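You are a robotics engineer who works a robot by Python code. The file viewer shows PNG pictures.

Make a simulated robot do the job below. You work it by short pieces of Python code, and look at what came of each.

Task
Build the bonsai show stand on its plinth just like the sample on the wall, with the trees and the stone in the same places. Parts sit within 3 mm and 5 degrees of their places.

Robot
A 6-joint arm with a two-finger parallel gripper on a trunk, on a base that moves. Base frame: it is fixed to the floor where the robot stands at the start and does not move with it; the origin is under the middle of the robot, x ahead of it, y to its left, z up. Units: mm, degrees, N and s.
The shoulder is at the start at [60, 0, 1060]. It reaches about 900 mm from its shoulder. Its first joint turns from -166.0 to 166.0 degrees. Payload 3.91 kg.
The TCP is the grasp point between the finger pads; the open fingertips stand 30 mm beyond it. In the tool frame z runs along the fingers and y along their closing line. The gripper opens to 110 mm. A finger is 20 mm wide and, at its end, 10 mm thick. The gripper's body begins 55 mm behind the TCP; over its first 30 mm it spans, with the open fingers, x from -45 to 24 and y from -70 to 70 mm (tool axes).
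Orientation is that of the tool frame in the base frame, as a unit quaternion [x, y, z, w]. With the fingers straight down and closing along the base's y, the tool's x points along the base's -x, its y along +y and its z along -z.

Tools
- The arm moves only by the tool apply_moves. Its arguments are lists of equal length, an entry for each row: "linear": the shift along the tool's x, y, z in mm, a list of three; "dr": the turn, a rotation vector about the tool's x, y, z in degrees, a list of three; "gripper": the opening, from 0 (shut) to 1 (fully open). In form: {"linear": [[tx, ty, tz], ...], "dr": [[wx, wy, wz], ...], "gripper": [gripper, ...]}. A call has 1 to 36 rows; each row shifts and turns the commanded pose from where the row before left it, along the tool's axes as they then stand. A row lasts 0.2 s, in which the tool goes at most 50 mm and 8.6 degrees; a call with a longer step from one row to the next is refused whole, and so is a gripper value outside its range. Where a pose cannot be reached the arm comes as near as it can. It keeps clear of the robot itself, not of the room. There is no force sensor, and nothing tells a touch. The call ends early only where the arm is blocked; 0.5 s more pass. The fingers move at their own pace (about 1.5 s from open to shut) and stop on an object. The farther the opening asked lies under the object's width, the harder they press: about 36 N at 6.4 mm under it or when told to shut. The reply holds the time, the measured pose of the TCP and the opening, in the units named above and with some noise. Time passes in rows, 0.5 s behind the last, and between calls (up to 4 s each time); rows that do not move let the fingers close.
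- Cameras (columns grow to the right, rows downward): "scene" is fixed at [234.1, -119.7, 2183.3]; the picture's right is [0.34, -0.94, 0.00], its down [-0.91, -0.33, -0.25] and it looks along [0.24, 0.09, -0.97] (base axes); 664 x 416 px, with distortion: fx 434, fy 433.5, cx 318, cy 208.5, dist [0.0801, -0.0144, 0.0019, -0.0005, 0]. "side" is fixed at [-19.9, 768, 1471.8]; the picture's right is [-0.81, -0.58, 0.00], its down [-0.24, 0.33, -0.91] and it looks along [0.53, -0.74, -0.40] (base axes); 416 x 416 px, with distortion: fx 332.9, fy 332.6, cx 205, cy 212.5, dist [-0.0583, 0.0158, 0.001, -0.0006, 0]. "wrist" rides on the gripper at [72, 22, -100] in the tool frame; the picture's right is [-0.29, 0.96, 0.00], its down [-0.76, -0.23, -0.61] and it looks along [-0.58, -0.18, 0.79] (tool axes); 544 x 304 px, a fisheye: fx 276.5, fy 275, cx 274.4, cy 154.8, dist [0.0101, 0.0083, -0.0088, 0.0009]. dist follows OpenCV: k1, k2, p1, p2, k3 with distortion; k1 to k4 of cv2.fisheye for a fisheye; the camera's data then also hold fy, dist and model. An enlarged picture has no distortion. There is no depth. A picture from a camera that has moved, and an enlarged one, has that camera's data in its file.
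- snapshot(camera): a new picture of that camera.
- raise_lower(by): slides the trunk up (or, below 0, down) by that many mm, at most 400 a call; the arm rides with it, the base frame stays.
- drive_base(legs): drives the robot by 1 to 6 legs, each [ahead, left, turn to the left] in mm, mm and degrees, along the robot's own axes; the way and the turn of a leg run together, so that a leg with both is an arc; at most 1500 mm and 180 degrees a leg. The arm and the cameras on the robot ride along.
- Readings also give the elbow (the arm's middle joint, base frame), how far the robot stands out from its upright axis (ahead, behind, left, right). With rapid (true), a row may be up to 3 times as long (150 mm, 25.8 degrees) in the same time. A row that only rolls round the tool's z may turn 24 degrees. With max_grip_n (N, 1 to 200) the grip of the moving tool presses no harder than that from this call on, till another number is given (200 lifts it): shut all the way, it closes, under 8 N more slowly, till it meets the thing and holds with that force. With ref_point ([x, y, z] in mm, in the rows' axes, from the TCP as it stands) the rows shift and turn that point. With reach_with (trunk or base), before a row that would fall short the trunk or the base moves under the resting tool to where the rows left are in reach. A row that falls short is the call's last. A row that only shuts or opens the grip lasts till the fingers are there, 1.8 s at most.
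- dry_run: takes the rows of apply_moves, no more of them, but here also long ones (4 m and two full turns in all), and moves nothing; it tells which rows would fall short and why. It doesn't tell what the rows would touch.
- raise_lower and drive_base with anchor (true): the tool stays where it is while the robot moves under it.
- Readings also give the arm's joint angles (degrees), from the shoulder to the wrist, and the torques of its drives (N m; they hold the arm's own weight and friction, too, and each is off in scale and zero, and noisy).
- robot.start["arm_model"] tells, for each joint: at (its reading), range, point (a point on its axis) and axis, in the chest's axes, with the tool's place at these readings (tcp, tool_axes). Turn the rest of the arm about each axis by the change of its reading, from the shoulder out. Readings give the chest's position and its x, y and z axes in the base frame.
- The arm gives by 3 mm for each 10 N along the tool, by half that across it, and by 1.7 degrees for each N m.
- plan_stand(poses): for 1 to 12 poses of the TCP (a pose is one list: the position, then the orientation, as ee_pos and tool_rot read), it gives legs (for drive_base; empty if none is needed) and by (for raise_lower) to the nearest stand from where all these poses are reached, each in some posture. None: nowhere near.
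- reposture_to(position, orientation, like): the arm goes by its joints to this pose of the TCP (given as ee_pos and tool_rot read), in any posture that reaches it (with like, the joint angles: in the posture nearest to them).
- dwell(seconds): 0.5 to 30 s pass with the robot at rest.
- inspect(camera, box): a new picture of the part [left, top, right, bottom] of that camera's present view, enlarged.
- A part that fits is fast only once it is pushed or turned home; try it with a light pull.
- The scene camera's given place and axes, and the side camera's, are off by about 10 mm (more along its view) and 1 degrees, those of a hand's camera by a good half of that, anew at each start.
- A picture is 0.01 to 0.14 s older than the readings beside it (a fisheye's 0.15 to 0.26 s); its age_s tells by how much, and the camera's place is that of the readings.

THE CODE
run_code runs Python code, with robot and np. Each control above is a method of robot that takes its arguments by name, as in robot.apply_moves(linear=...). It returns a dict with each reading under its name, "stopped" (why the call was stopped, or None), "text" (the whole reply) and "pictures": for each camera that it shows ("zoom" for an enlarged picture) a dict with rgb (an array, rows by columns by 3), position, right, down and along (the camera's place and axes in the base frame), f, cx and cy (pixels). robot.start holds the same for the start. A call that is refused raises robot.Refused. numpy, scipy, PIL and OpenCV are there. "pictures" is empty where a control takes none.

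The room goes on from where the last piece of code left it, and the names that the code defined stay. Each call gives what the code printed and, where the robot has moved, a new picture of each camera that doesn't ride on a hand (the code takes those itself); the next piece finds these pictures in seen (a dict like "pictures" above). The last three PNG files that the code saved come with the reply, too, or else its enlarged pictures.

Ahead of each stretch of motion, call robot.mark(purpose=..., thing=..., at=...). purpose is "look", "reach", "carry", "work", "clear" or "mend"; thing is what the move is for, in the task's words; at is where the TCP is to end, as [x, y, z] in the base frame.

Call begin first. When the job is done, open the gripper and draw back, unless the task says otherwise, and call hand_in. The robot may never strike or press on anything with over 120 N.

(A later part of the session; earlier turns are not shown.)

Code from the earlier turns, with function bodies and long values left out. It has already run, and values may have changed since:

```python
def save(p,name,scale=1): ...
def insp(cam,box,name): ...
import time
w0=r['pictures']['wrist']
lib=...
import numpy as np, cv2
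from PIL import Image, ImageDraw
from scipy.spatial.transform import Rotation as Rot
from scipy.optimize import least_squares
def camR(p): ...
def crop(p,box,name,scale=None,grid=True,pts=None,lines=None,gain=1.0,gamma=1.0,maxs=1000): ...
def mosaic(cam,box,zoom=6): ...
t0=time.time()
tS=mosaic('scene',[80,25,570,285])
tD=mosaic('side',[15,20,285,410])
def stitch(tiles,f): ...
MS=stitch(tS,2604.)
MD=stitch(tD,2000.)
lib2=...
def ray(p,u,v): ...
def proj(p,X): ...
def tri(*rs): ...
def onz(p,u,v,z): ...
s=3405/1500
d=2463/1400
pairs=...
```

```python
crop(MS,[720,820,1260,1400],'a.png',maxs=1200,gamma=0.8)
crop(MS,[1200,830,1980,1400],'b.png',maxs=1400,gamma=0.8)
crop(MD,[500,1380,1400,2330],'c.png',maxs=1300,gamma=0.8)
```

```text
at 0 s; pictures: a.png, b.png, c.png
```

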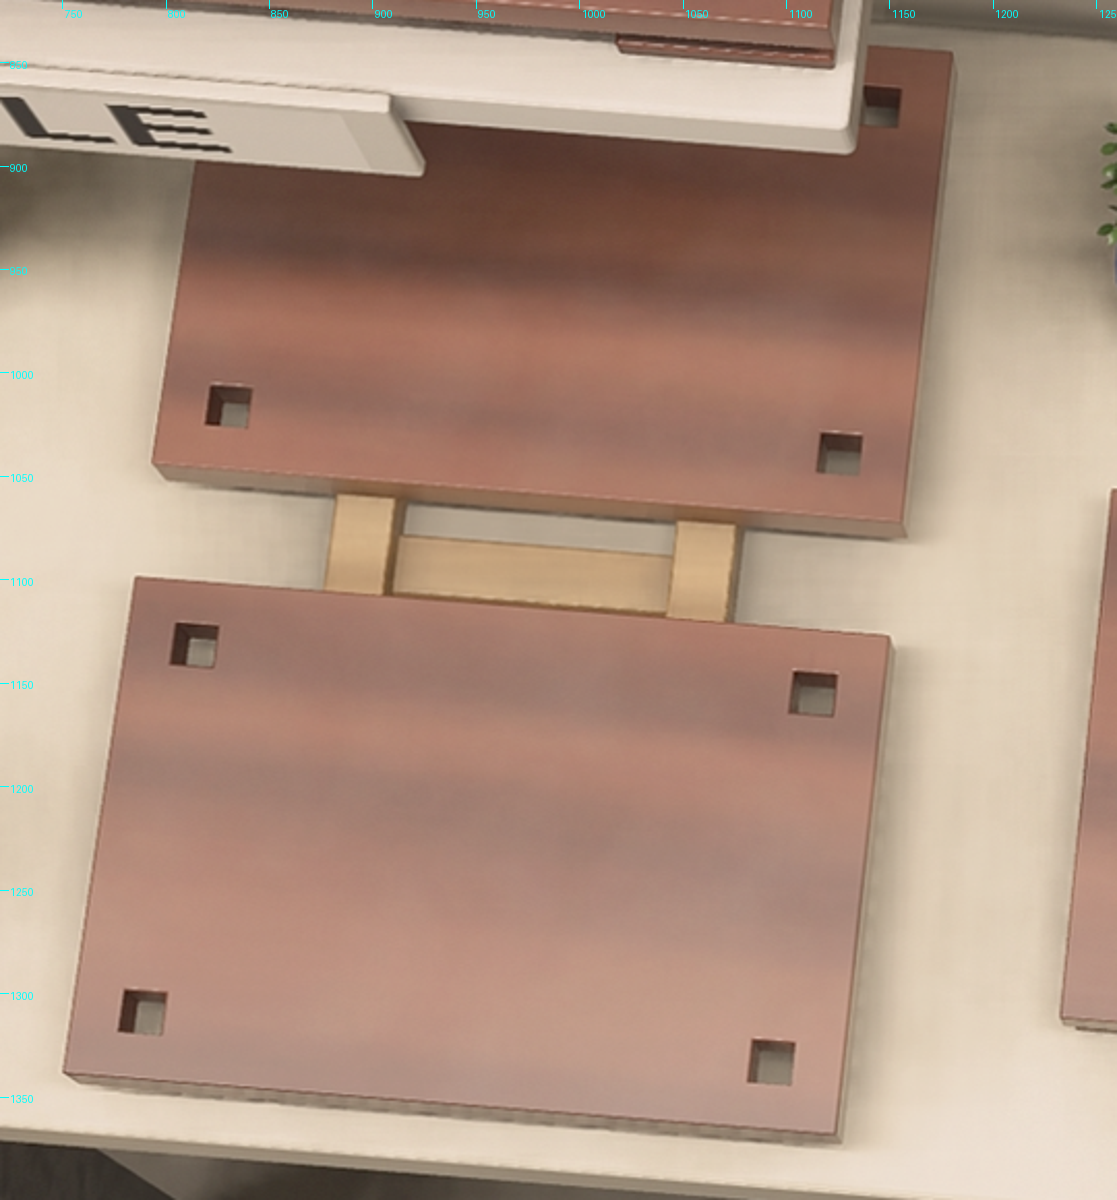

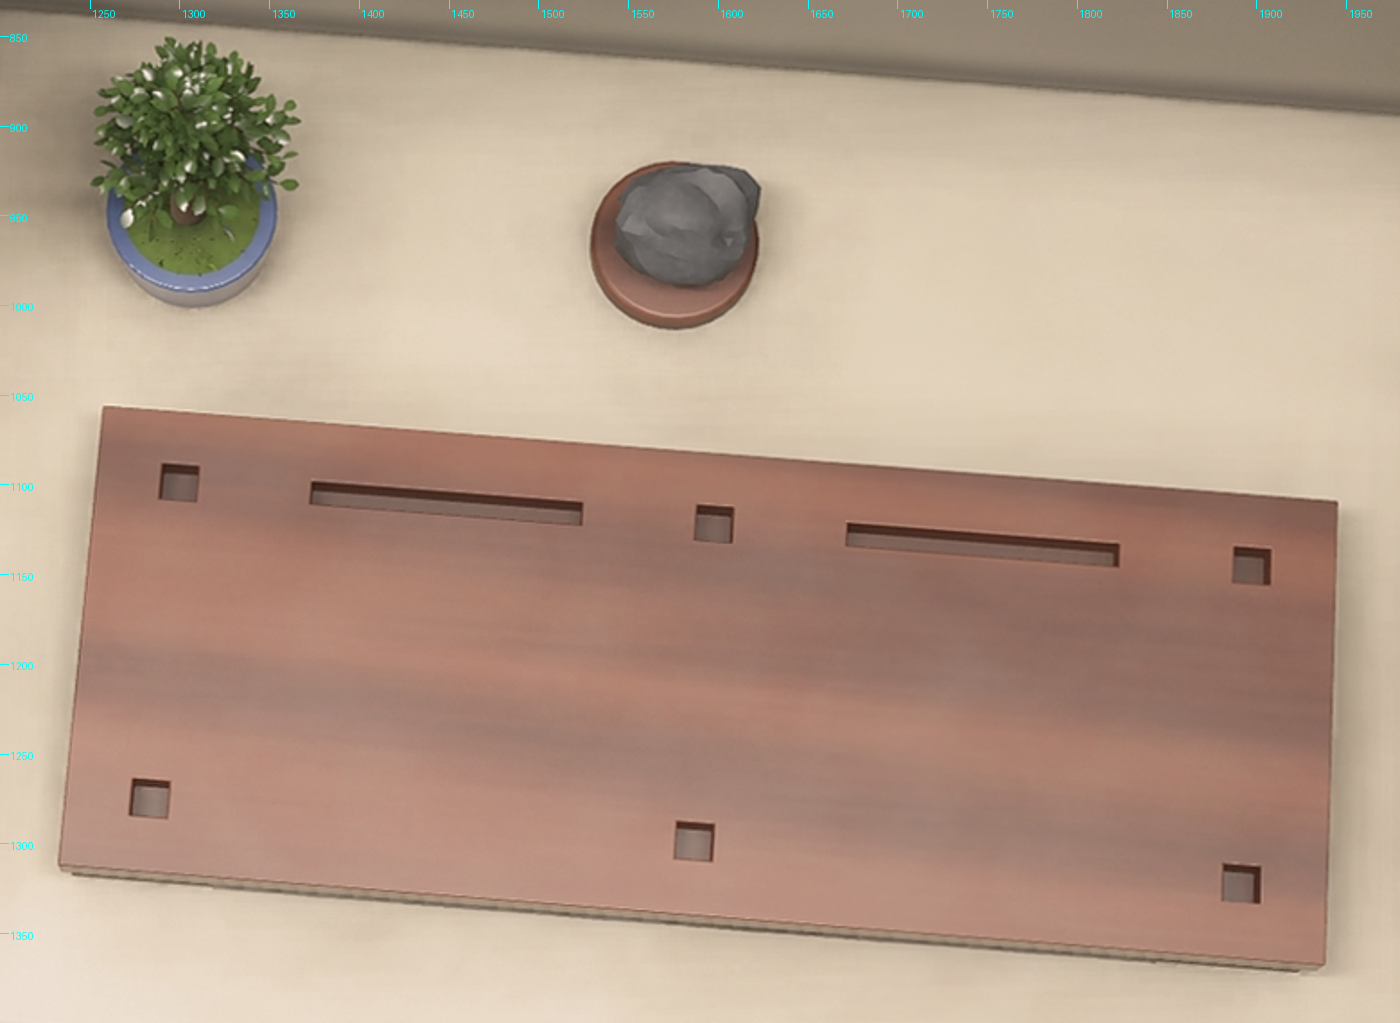

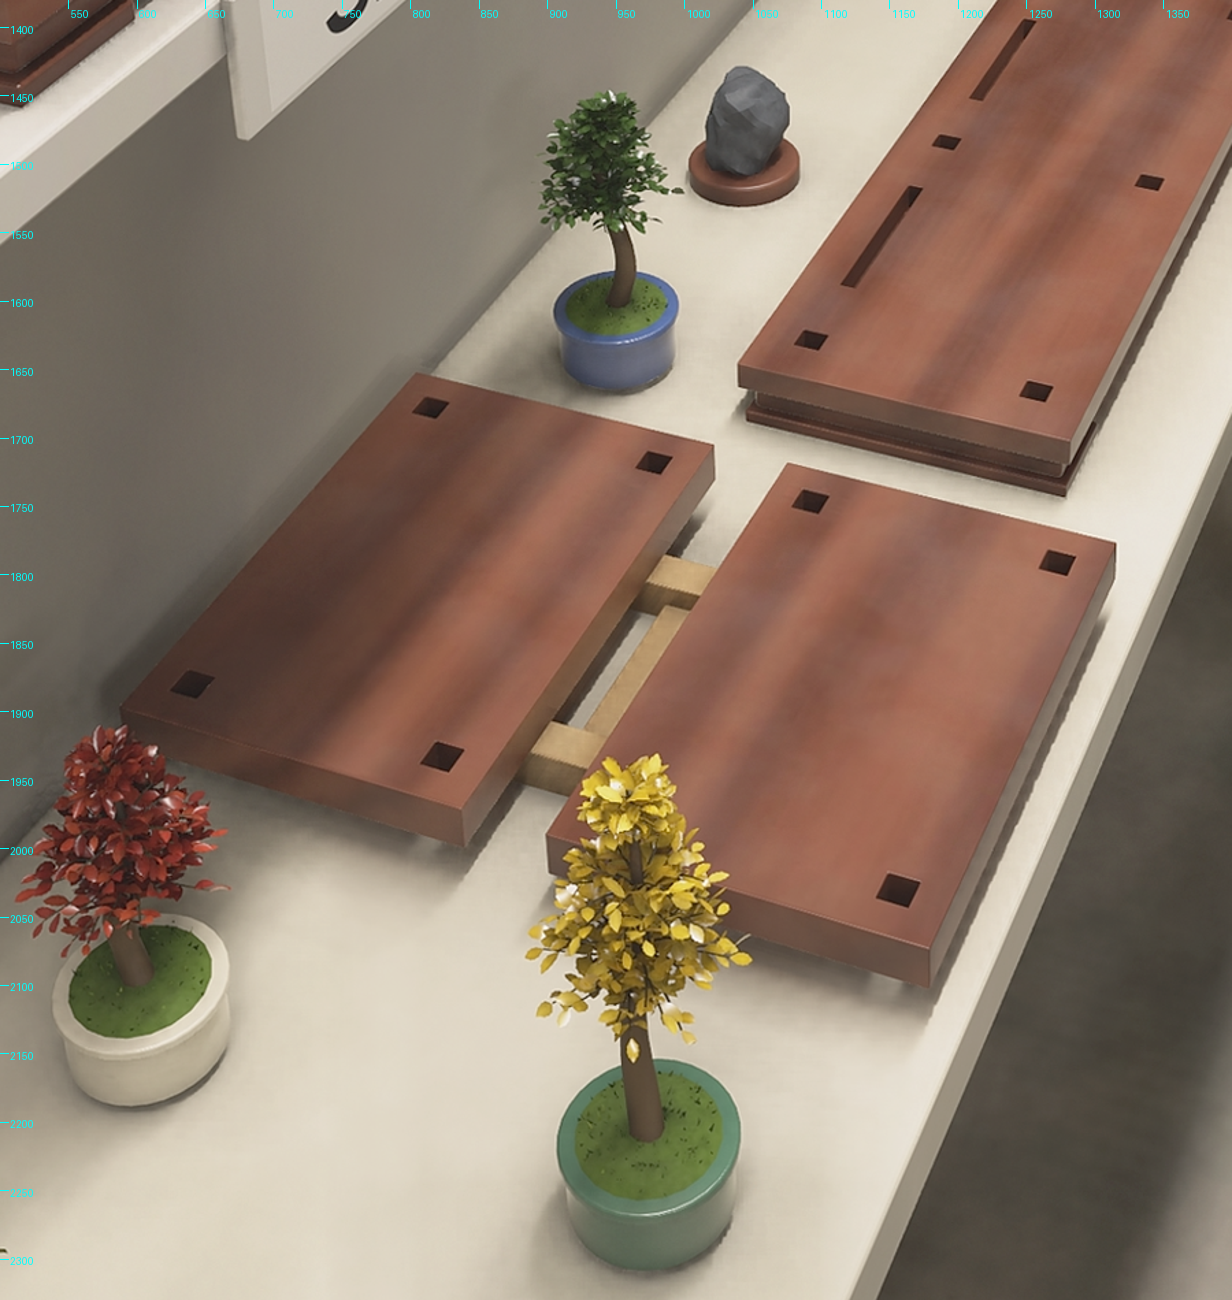

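```python
g1=robot.inspect(camera='side',box=[290,135,360,210])['pictures']['zoom']
g2=robot.inspect(camera='scene',box=[335,295,445,385])['pictures']['zoom']
crop(g1,[0,0,416,416],'a.png',gamma=0.55,maxs=1100); crop(g2,[0,0,664,415],'b.png',gamma=0.6,maxs=1300)
g3=robot.inspect(camera='wrist',box=[60,40,500,304])['pictures']['zoom']
print({k:(v if k!='rgb' else v.shape) for k,v in g3.items()})
crop(g3,[0,0,544,304],'c.png',gamma=0.8,maxs=1300)
for i in range(5):
    r=robot.snapshot(camera='wrist'); print(r.keys(), r['pictures']['wrist']['position'],r['pictures']['wrist']['along'])
```

```text
{'position': array([ 204.4, -265.4, 1194.6]), 'right': array([ 0.29,  0.96, -0.  ]), 'down': array([ 0.76, -0.23,  0.61]), 'along': array([ 0.58, -0.18, -0.79]), 'f': 233.4, 'cx': 260.1, 'cy': 245.5, 'age_s': 0.185, 'rgb': (544, 544, 3)}
dict_keys(['stopped', 'text', 'taken', 'pictures']) [ 204.4 -265.4 1194.6] [ 0.58 -0.18 -0.79]
dict_keys(['stopped', 'text', 'taken', 'pictures']) [ 204.4 -265.4 1194.6] [ 0.58 -0.18 -0.79]
dict_keys(['stopped', 'text', 'taken', 'pictures']) [ 204.4 -265.4 1194.6] [ 0.58 -0.18 -0.79]
dict_keys(['stopped', 'text', 'taken', 'pictures']) [ 204.4 -265.4 1194.6] [ 0.58 -0.18 -0.79]
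dict_keys(['stopped', 'text', 'taken', 'pictures']) [ 204.4 -265.4 1194.6] [ 0.58 -0.18 -0.79]
at 0 s; pictures: a.png, b.png, c.png
```

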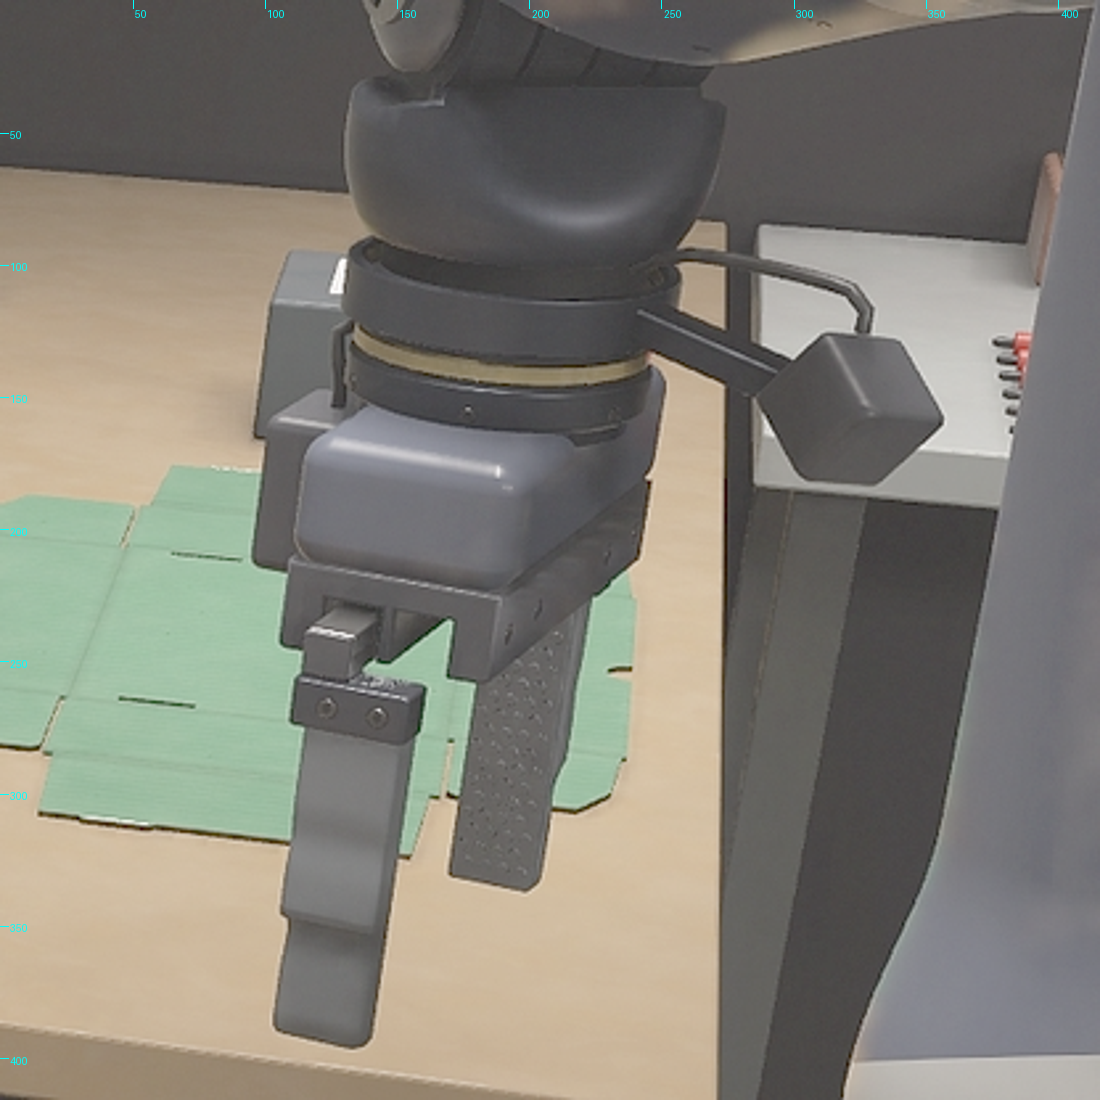

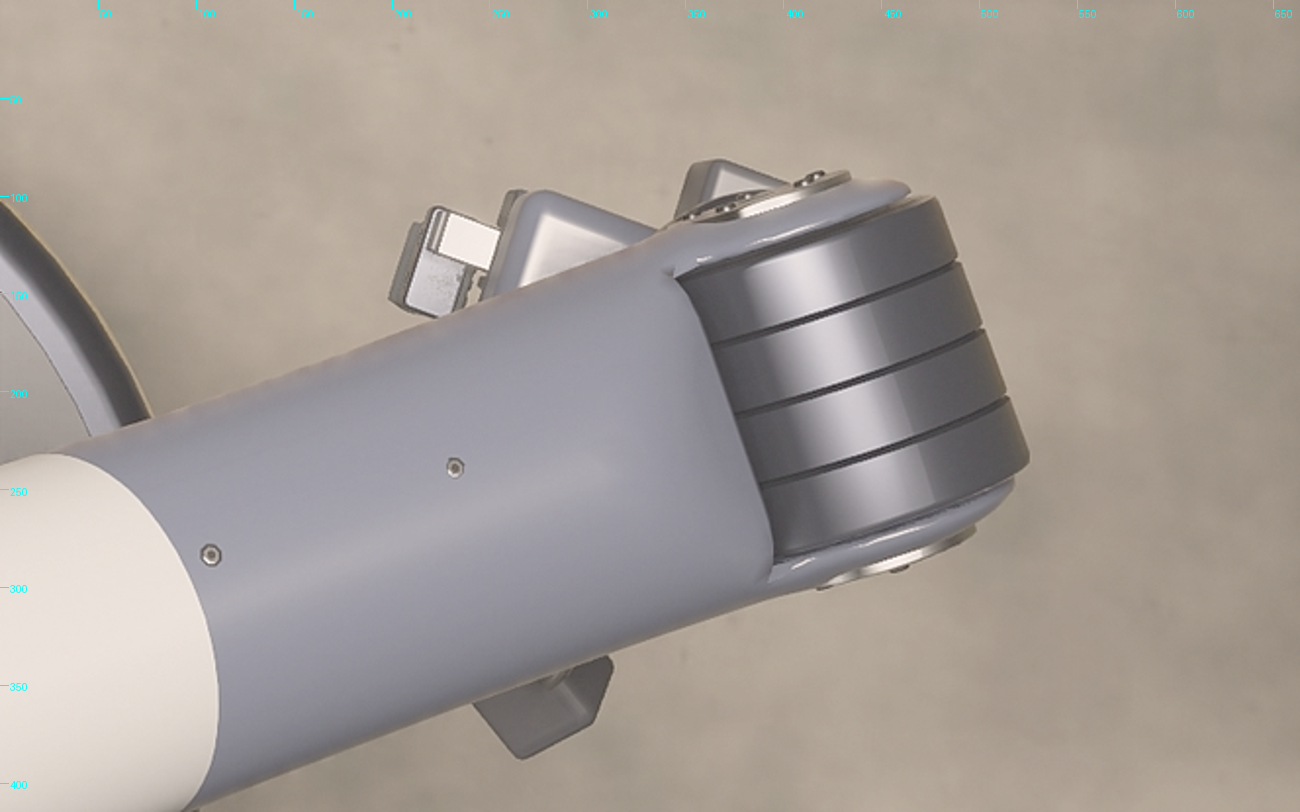

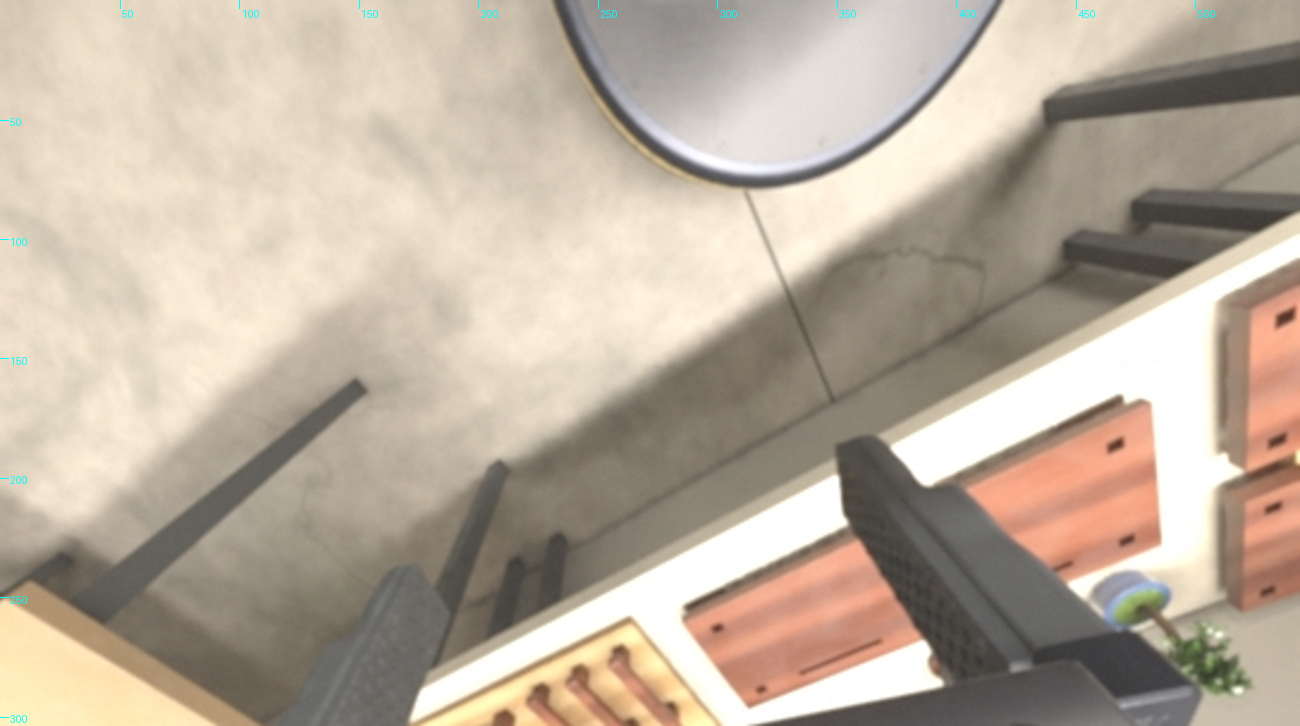

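```python
crop(MS,[40,30,1200,920],'a.png',scale=1.25,gamma=0.75)
crop(MD,[40,740,1080,1600],'b.png',scale=1.25,gamma=0.7)
crop(MD,[280,50,1030,920],'c.png',scale=1.5,gamma=0.7)
```

```text
at 0 s; pictures: a.png, b.png, c.png
```

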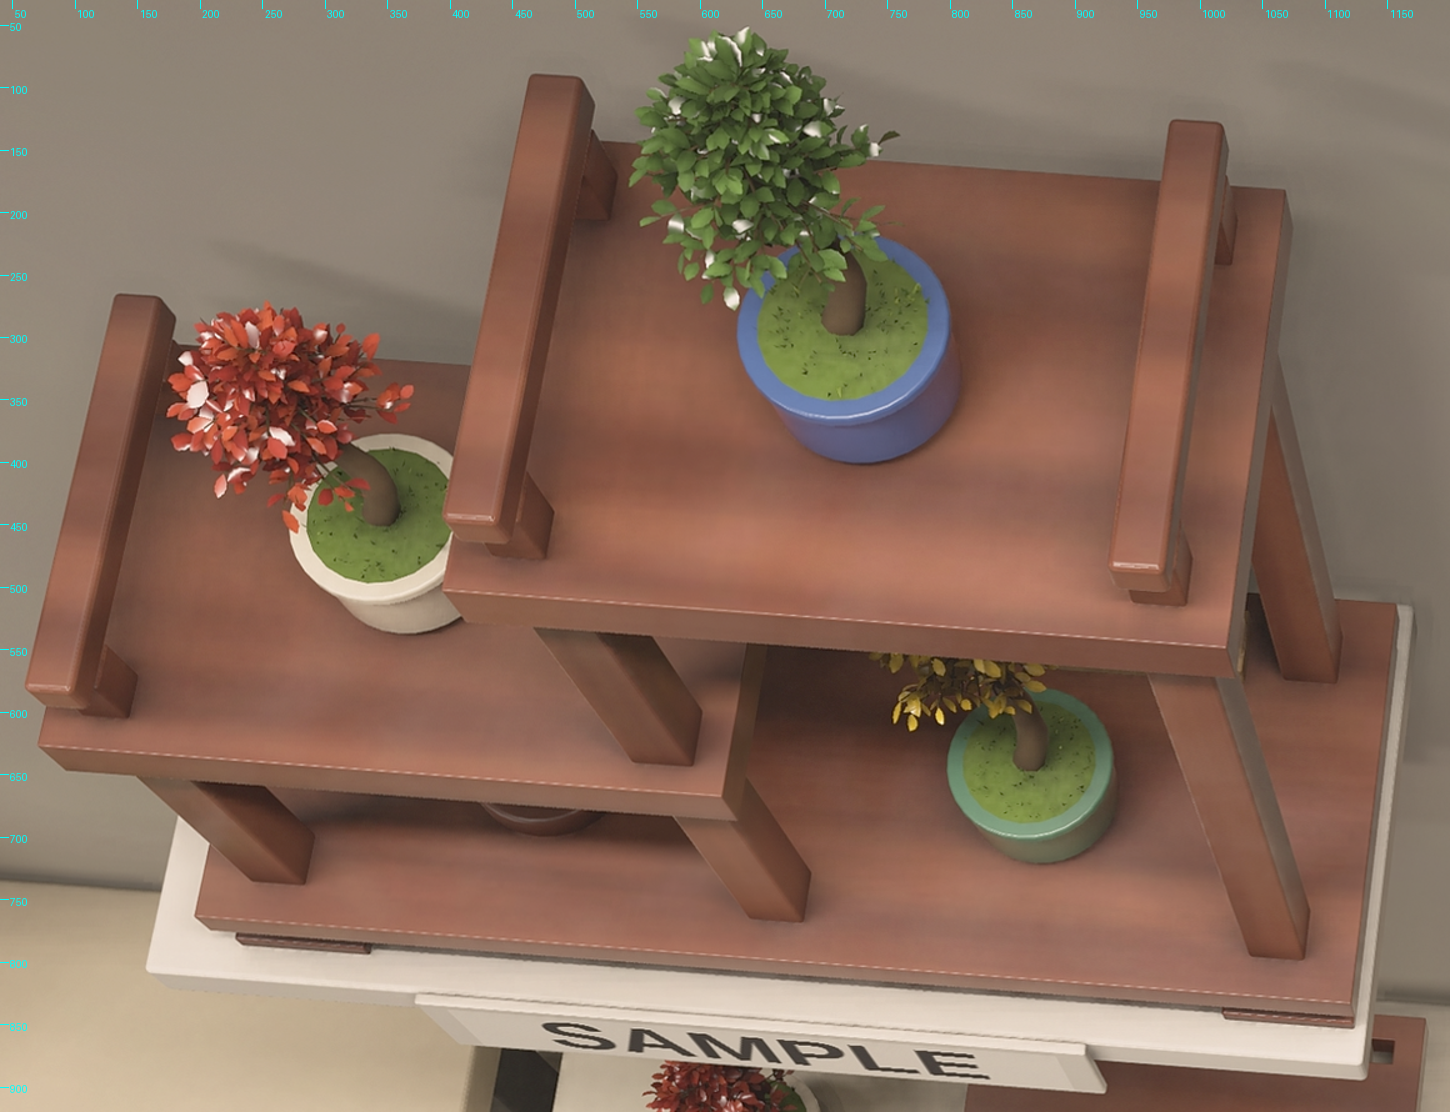

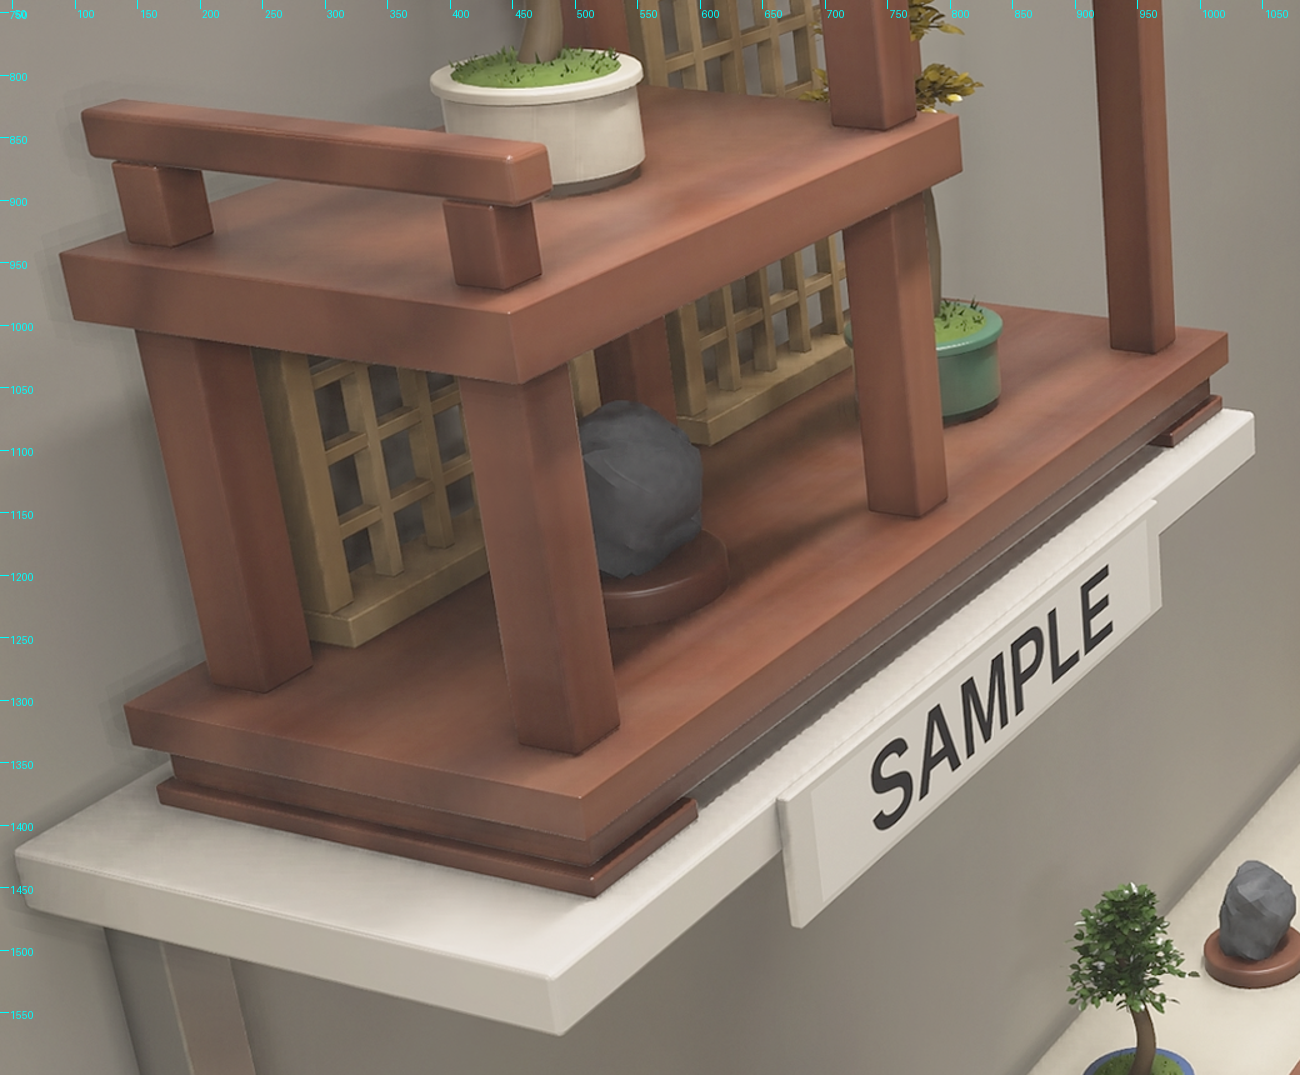

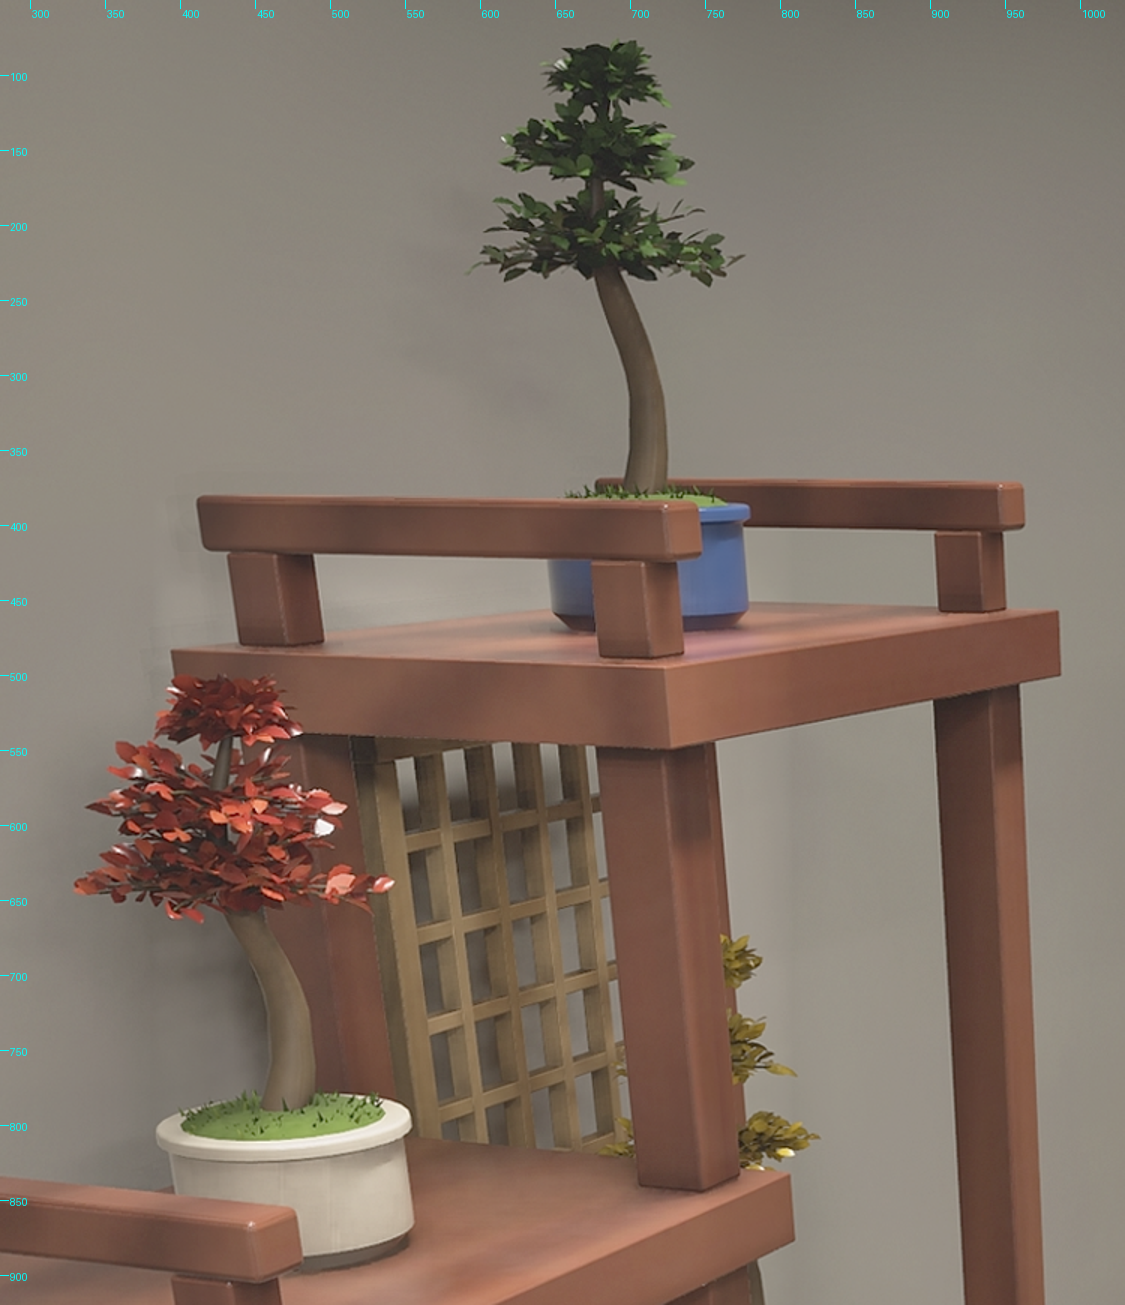

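```python
lib3=r'''
A0=np.radians(15.8)
TW=np.array([[np.sin(A0),np.cos(A0),0],[-np.cos(A0),np.sin(A0),0],[0,0,1]]) # columns u,v,z in base
def toT(X): return np.asarray(X,float)@TW
def toW(X): return np.asarray(X,float)@TW.T
def Rz(a):
    a=np.radians(a); c,s=np.cos(a),np.sin(a); return np.array([[c,-s,0],[s,c,0],[0,0,1.]])
def rv(v): return cv2.Rodrigues(np.radians(np.asarray(v,float)))[0]
CAMT=np.array([72,22,-100.])
def camT(p,name,P):
    """corrected camera pose in the table frame: position, R (columns right, down, along)"""
    R=TW.T@camR(p); o=toT(p['position'])
    dt=np.array([P[name+'_t%d'%i] for i in range(3)]); dr=[P[name+'_r%d'%i] for i in range(3)]
    return o+R@dt, R@rv(dr)
def pj(p,cam,X):
    o,R=cam; c=(np.asarray(X,float)-o)@R
    if p.get('model')=='fisheye':
        r=np.hypot(c[...,0],c[...,1])+1e-12; th=np.arctan2(r,c[...,2]); k=p['dist']
        td=th*(1+k[0]*th**2+k[1]*th**4+k[2]*th**6+k[3]*th**8)
        return np.stack([p['f']*td*c[...,0]/r+p['cx'],p['fy']*td*c[...,1]/r+p['cy']],-1)
    return np.stack([p['f']*c[...,0]/c[...,2]+p['cx'],p['f']*c[...,1]/c[...,2]+p['cy']],-1)
def rayT(p,cam,u,v):
    o,R=cam
    if p.get('model')=='fisheye':
        x=(u-p['cx'])/p['f']; y=(v-p['cy'])/p['fy']; td=np.hypot(x,y); th=td; k=p['dist']
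        for _ in range(20): th=td/(1+k[0]*th**2+k[1]*th**4+k[2]*th**6+k[3]*th**8)
        d=np.array([np.sin(th)*x/td,np.sin(th)*y/td,np.cos(th)])
    else: d=np.array([(u-p['cx'])/p['f'],(v-p['cy'])/p['f'],1.])
    d=R@d; return o,d/np.linalg.norm(d)
def onzT(p,cam,u,v,z):
    o,d=rayT(p,cam,u,v); return o+d*(z-o[2])/d[2]
def uncrop(box,scale,q): return np.array([(q[0]+0.5)/scale-0.5+box[0],(q[1]+0.5)/scale-0.5+box[1]])
def solve(P,free,resfun,priors={},loss='linear',fs=1.0,nfev=60):
    x0=np.array([P[k] for k in free],float)
    def f(x):
        Q=dict(P); Q.update(zip(free,x))
        r=resfun(Q)
        if loss!='linear': r=np.sign(r)*fs*np.sqrt(np.log1p((r/fs)**2))
        pr=[(Q[k]-m)/s for k,(m,s) in priors.items() if k in free]
        return np.concatenate([r,pr])
    s=least_squares(f,x0,method='trf',x_scale='jac',max_nfev=nfev,diff_step=None)
    Q=dict(P); Q.update(zip(free,s.x))
    try: sd=np.sqrt(np.diag(np.linalg.pinv(s.jac.T@s.jac)))
    except Exception: sd=np.zeros(len(free))
    return Q,dict(zip(free,sd))
'''
open('lib3.py','w').write(lib3); exec(lib3)
P={}
for c in ('scene','side','wrist'):
    for i in range(3): P[c+'_t%d'%i]=0.; P[c+'_r%d'%i]=0.
def setobj(n,X,yaw=0): P[n+'_u'],P[n+'_v'],P[n+'_z']=toT(X); P[n+'_a']=yaw
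setobj('pl',[547,-111,811]); setobj('shF',[415,206,819]); setobj('shB',[570,248,819]); setobj('S',[550,312,1193]); setobj('rack',[700,-480,797]); setobj('tab',[609,-753,780])
P.update(pu=162.5,pv=96.,plL=369.,plW=140.,shL=196.,shW=130.,shT=16.,H=96.,rackL=330.,rackW=268.,tabW=320.,tabL=1250.,plT=12.)
def loc(Q,n,p): return np.array([Q[n+'_u'],Q[n+'_v'],Q[n+'_z']])+np.asarray(p,float)@Rz(Q[n+'_a']).T
sg={'L':-1,'R':1,'M':0,'F':-1,'B':1}
def mpt(Q,name):
    o,k,c=name.split(':'); sv,su=sg[c[0]],sg[c[1]]
    if o=='pl' and k=='c': return loc(Q,o,[su*Q['plL']/2,sv*Q['plW']/2,0])
    if o=='pl' and k=='h': return loc(Q,o,[su*Q['pu'],sv*Q['pv']/2,0])
    if o in('shF','shB'):
        if k=='c': return loc(Q,o,[su*Q['shL']/2,sv*Q['shW']/2,0])
        if k=='b': return loc(Q,o,[su*Q['shL']/2,sv*Q['shW']/2,-Q['shT']])
        if k=='h': return loc(Q,o,[su*Q['pu']/2,sv*Q['pv']/2,0])
    if o=='S':
        if k=='c': return loc(Q,o,[su*Q['plL']/2,sv*Q['plW']/2,0])
        if k=='lo': return loc(Q,o,[-Q['pu']/2+su*Q['shL']/2,sv*Q['shW']/2,Q['H']+Q['shT']])
        if k=='lob': return loc(Q,o,[-Q['pu']/2+su*Q['shL']/2,sv*Q['shW']/2,Q['H']])
        if k=='up': return loc(Q,o,[Q['pu']/2+su*Q['shL']/2,sv*Q['shW']/2,2*Q['H']+2*Q['shT']])
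        if k=='upb': return loc(Q,o,[Q['pu']/2+su*Q['shL']/2,sv*Q['shW']/2,2*Q['H']+Q['shT']])
    if o=='rack': return loc(Q,o,[su*Q['rackL']/2,sv*Q['rackW']/2,0])
    if o=='tab': return loc(Q,o,[(su-1)*Q['tabL']/2,(sv+1)*Q['tabW']/2,0])
obs=[]
def add(p,cn,box,sc,dct):
    for k,q in dct.items(): obs.append((p,cn,k,uncrop(box,sc,q)))
add(MS,'scene',[1200,830],1400/780,{'pl:c:BL':(103,406),'pl:c:BR':(1338,501),'pl:c:FR':(1325,964),'pl:c:FL':(59,864),'pl:h:BL':(179.5,482),'pl:h:BM':(714,524),'pl:h:BR':(1252,566),'pl:h:FL':(150,798),'pl:h:FM':(694,841),'pl:h:FR':(1241,884)})
add(MS,'scene',[720,820],1200/580,{'shB:c:FL':(153,462),'shB:c:FR':(904,522),'shB:c:BR':(953,52),'shB:h:FL':(228.5,406),'shB:h:FR':(840,453.5),'shF:c:BL':(135,576),'shF:c:BR':(890,636),'shF:c:FR':(837,1134),'shF:c:FL':(63,1072),'shF:h:BL':(194.5,645.5),'shF:h:BR':(813.5,694),'shF:h:FR':(771.5,1062),'shF:h:FL':(143,1012)})
add(MD,'side',[500,1380],1300/950,{'pl:c:BL':(738,367),'pl:c:FL':(1071,440),'pl:h:BL':(811,340),'pl:h:FL':(1036,391),'pl:h:BM':(946,142),'pl:h:FM':(1150,182),'shB:c:BR':(416,373),'shB:c:FR':(714,445),'shB:c:FL':(462,809),'shB:c:BL':(121,706),'shB:h:BR':(431,407),'shB:h:FR':(654,462),'shB:h:FL':(442,757),'shB:h:BL':(193,685),'shB:b:FL':(466,847),'shF:c:BR':(787,463),'shF:c:FR':(1116,543),'shF:c:FL':(930,948),'shF:c:BL':(546,834),'shF:h:BR':(810,502),'shF:h:FR':(1057,562),'shF:h:FL':(898,890),'shF:b:FL':(929,987)})
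add(MD,'side',[1100,900],2.5,{'pl:c:BR':(379,1120),'pl:c:FR':(864,1203),'pl:h:BR':(427,1169),'pl:h:FR':(765,1229),'rack:c:BL':(60,1028),'rack:c:FL':(949,1181),'rack:c:FR':(1162,738),'rack:c:BR':(404,631),'tab:c:FR':(1277,722),'tab:c:BR':(409,603)})
add(MS,'scene',[2300,930],1200/550,{'tab:c:BR':(935,46),'rack:c:BR':(716,77)})
add(MS,'scene',[1990,790],1.875,{'rack:c:BL':(68,243),'rack:c:FL':(50,1155)})
add(MS,'scene',[0,0],1500/3405,{'tab:c:FR':(1215,671),'tab:c:FL':(180,589)})
add(MS,'scene',[40,30],1.25,{'S:c:FL':(195,915),'S:c:FR':(1352,1003),'S:c:BR':(1397,603),'S:lo:FL':(38,744),'S:lo:FR':(722,796),'S:up:FL':(443,589),'S:up:FR':(1226,649),'S:up:BR':(1285,190),'S:lob:FL':(67,769),'S:upb:FL':(467,622)})
add(MD,'side',[40,740],1.25,{'S:c:BL':(124,706),'S:c:FL':(582,798),'S:c:FR':(1227,333),'S:lo:BL':(60,254),'S:lo:FL':(511,314),'S:lo:FR':(959,116),'S:lob:BL':(74,319),'S:lob:FL':(520,385),'S:lob:FR':(962,170)})
add(MD,'side',[280,50],1.5,{'S:up:BL':(171,650),'S:up:FL':(665,668),'S:up:FR':(1058,611),'S:upb:FL':(671,749),'S:upb:FR':(1061,675)})
camk=[c+'_%s%d'%(t,i) for c in('scene','side') for t in 'tr' for i in range(3)]
campri={k:(0,(1. if '_r' in k else (20. if k.endswith('t2') else 10.))) for k in camk}
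free=camk+[o+'_'+k for o in('pl','shF','shB','S','rack','tab') for k in 'uvza']+['pu','pv','plL','plW','shL','shW','shT','H','rackL','rackW','tabW','tabL']
def res(Q):
    C={'scene':camT(MS,'scene',Q),'side':camT(MD,'side',Q)}
    return np.concatenate([(pj(p,C[cn],mpt(Q,k))-q)/0.6 for p,cn,k,q in obs])
P,sd=solve(P,free,res,campri,loss='cauchy',fs=3,nfev=100)
r=res(P).reshape(-1,2)*0.6; print('rms',np.sqrt((r**2).mean()))
for o,e in zip(obs,r):
    if np.abs(e).max()>1.3: print(o[1],o[2],e)
for k in free: print(k,round(P[k],2),round(sd[k],2),end=' | ')
```

```text
rms 0.46238119052489335
side pl:c:BL [-0.16 -2.24]
side S:c:FL [-1.49  0.36]
scene_t0 2.7 9.69 | scene_t1 0.62 8.33 | scene_t2 14.41 15.36 | scene_r0 0.12 0.04 | scene_r1 0.19 0.14 | scene_r2 -0.01 0.54 | side_t0 -0.44 8.45 | side_t1 -2.29 9.68 | side_t2 -15.72 14.28 | side_r0 -0.19 0.03 | side_r1 0.07 0.51 | side_r2 -0.07 0.23 | pl_u 262.7 11.0 | pl_v 499.28 9.61 | pl_z 801.86 14.63 | pl_a -0.3 0.56 | shF_u -77.85 9.19 | shF_v 461.14 8.09 | shF_z 805.1 14.59 | shF_a -0.31 0.56 | shB_u -76.8 9.85 | shB_v 623.34 9.16 | shB_z 804.97 14.59 | shB_a -0.32 0.56 | S_u -144.08 9.89 | S_v 625.36 9.05 | S_z 1187.05 10.7 | S_a -0.3 0.56 | rack_u 662.82 15.64 | rack_v 548.29 12.39 | rack_z 787.57 14.82 | rack_a -0.3 0.56 | tab_u 894.17 18.53 | tab_v 381.03 13.69 | tab_z 770.94 15.05 | tab_a -0.29 0.56 | pu 162.13 2.66 | pv 97.21 1.6 | plL 374.54 6.15 | plW 141.37 2.33 | shL 198.01 3.25 | shW 131.34 2.16 | shT 16.54 0.29 | H 102.34 1.68 | rackL 334.73 5.52 | rackW 273.42 4.5 | tabW 321.73 5.31 | tabL 1264.42 20.78 |
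at 0 s; pictures: none, as the robot has not moved
```

```python
CS=camT(MS,'scene',P); CD=camT(MD,'side',P)
def tr2(a,b): return tri(rayT(MS,CS,*a),rayT(MD,CD,*b))
A=lambda q:uncrop([2300,930],1200/550,q); B=lambda q:uncrop([1100,900],2.5,q); C=lambda q:uncrop([1990,790],1.875,q)
lst={'t1':(A((786,102)),B((584,112))),'t2':(A((1073,125)),B((636,62))),'b1':(A((292,575)),B((766,554))),'b2':(A((559,596)),B((813,490))),'b3':(A((825,617)),B((856,429))),'f1':(A((299,881)),B((988,583))),'f2':(A((569,902)),B((1028,516))),'f3':(A((838,923)),B((1066,454))),
'LT_BL':(C((411,53)),B((163,316))),'LT_FL':(C((410,96)),B((198,319))),'LT_FR':(C((883,130)),B((332,201))),'LT_BR':(C((882,87)),B((299,198))),
'LS_BL':(C((281,432)),B((371,724))),'LS_FL':(C((280,474)),B((406,728))),'LS_FR':(C((718,506)),B((525,584))),'LS_BR':(C((717,465)),B((492,580))),
'LSf_FL':(C((196,560)),B((418,1008))),'LSf_FR':(C((606,591)),B((532,849))),'LSf_BL':(C((197,505)),B((350,992))),
'r1_BL':(C((151,682)),B((527,977))),'r1_FL':(C((147,1110)),B((941,1046))),'r3_BL':(C((495,708)),B((617,845))),'r3_FL':(C((497,1138)),B((1010,906))),'r3_FR':(C((541,1141)),B((1020,893))),
'f1_sh':(A((254,923)),B((1005,612)))}
T3={}
for k,(a,b) in lst.items():
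    X,e=tr2(a,b); T3[k]=X; print(k,X,round(e,1))
for nm,q in {'slotL_BL':(311,481),'slotL_BR':(583,502),'slotL_FR':(582,525),'slotL_FL':(309,504),'slotR_BL':(847,522),'slotR_FR':(1119,567),'hFM_BL':(677,821),'hFM_FR':(712,862)}.items():
    print(nm,(onzT(MS,CS,*uncrop([1200,830],1400/780,q),P['pl_z'])-loc(P,'pl',[0,0,0]))@Rz(P['pl_a']))
# fingertips
ee=np.array(robot.start['ee_pos']); Rt=Rot.from_quat(robot.start['tool_rot']).as_matrix()
tips=[toT(ee+Rt@np.array(q)) for q in ([10,65,30],[-10,65,30],[10,55,30],[-10,55,30],[10,-55,30],[-10,-55,30],[24,52,-55],[-24,52,-55],[24,-52,-55])]
crop(g1,[60,180,300,416],'a.png',gamma=0.55,pts=pj(g1,camT(g1,'side',P),tips))
crop(w0,[0,0,544,304],'b.png',maxs=1400,pts=list(pj(w0,camT(w0,'wrist',P),tips))+[pj(w0,camT(w0,'wrist',P),mpt(P,k)) for k in ['pl:h:FL','pl:h:BL','pl:h:FR','pl:h:BR','shF:h:FR','shF:h:BR','shB:h:FR','shB:h:BR','rack:c:FL']])
```

```text
t1 [ 738.24  598.49 1016.01] 0.5
t2 [ 798.89  597.94 1016.09] 0.4
b1 [676.52 517.24 897.88] 0.2
b2 [737.72 516.94 897.39] 0.3
b3 [798.4  516.71 897.38] 0.1
f1 [676.14 446.36 898.05] 0.0
f2 [736.93 446.09 898.08] 0.0
f3 [797.47 445.7  897.97] 0.1
LT_BL [ 532.72  665.78 1005.58] 0.2
LT_FL [ 532.21  654.38 1006.05] 0.2
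LT_FR [ 651.55  653.93 1006.01] 0.1
LT_BR [ 651.76  665.19 1005.8 ] 0.4
LS_BL [532.67 600.42 886.24] 0.2
LS_FL [532.23 588.85 886.71] 0.3
LS_FR [651.4  588.14 887.31] 0.0
LS_BR [651.45 599.42 887.2 ] 0.4
LSf_FL [533.24 586.28 795.  ] 2.3
LSf_FR [652.08 585.62 795.84] 2.3
LSf_BL [532.72 605.16 796.57] 0.3
r1_BL [513.77 544.45 821.05] 0.2
r1_FL [514.03 421.47 820.16] 0.4
r3_BL [611.24 544.2  821.13] 0.3
r3_FL [610.82 421.04 820.83] 0.1
r3_FR [623.4  420.88 819.67] 0.6
f1_sh [667.78 438.   892.53] 1.0
slotL_BL [-122.47   52.23   -0.  ]
slotL_BR [-40.02  52.26  -0.  ]
slotL_FR [-39.84  45.08  -0.  ]
slotL_FL [-122.48   45.03   -0.  ]
slotR_BL [39.84 52.4  -0.  ]
slotR_FR [122.26  44.97  -0.  ]
hFM_BL [ -5.6  -43.06  -0.  ]
hFM_FR [  5.5  -54.53  -0.  ]
at 0 s; pictures: a.png, b.png
```

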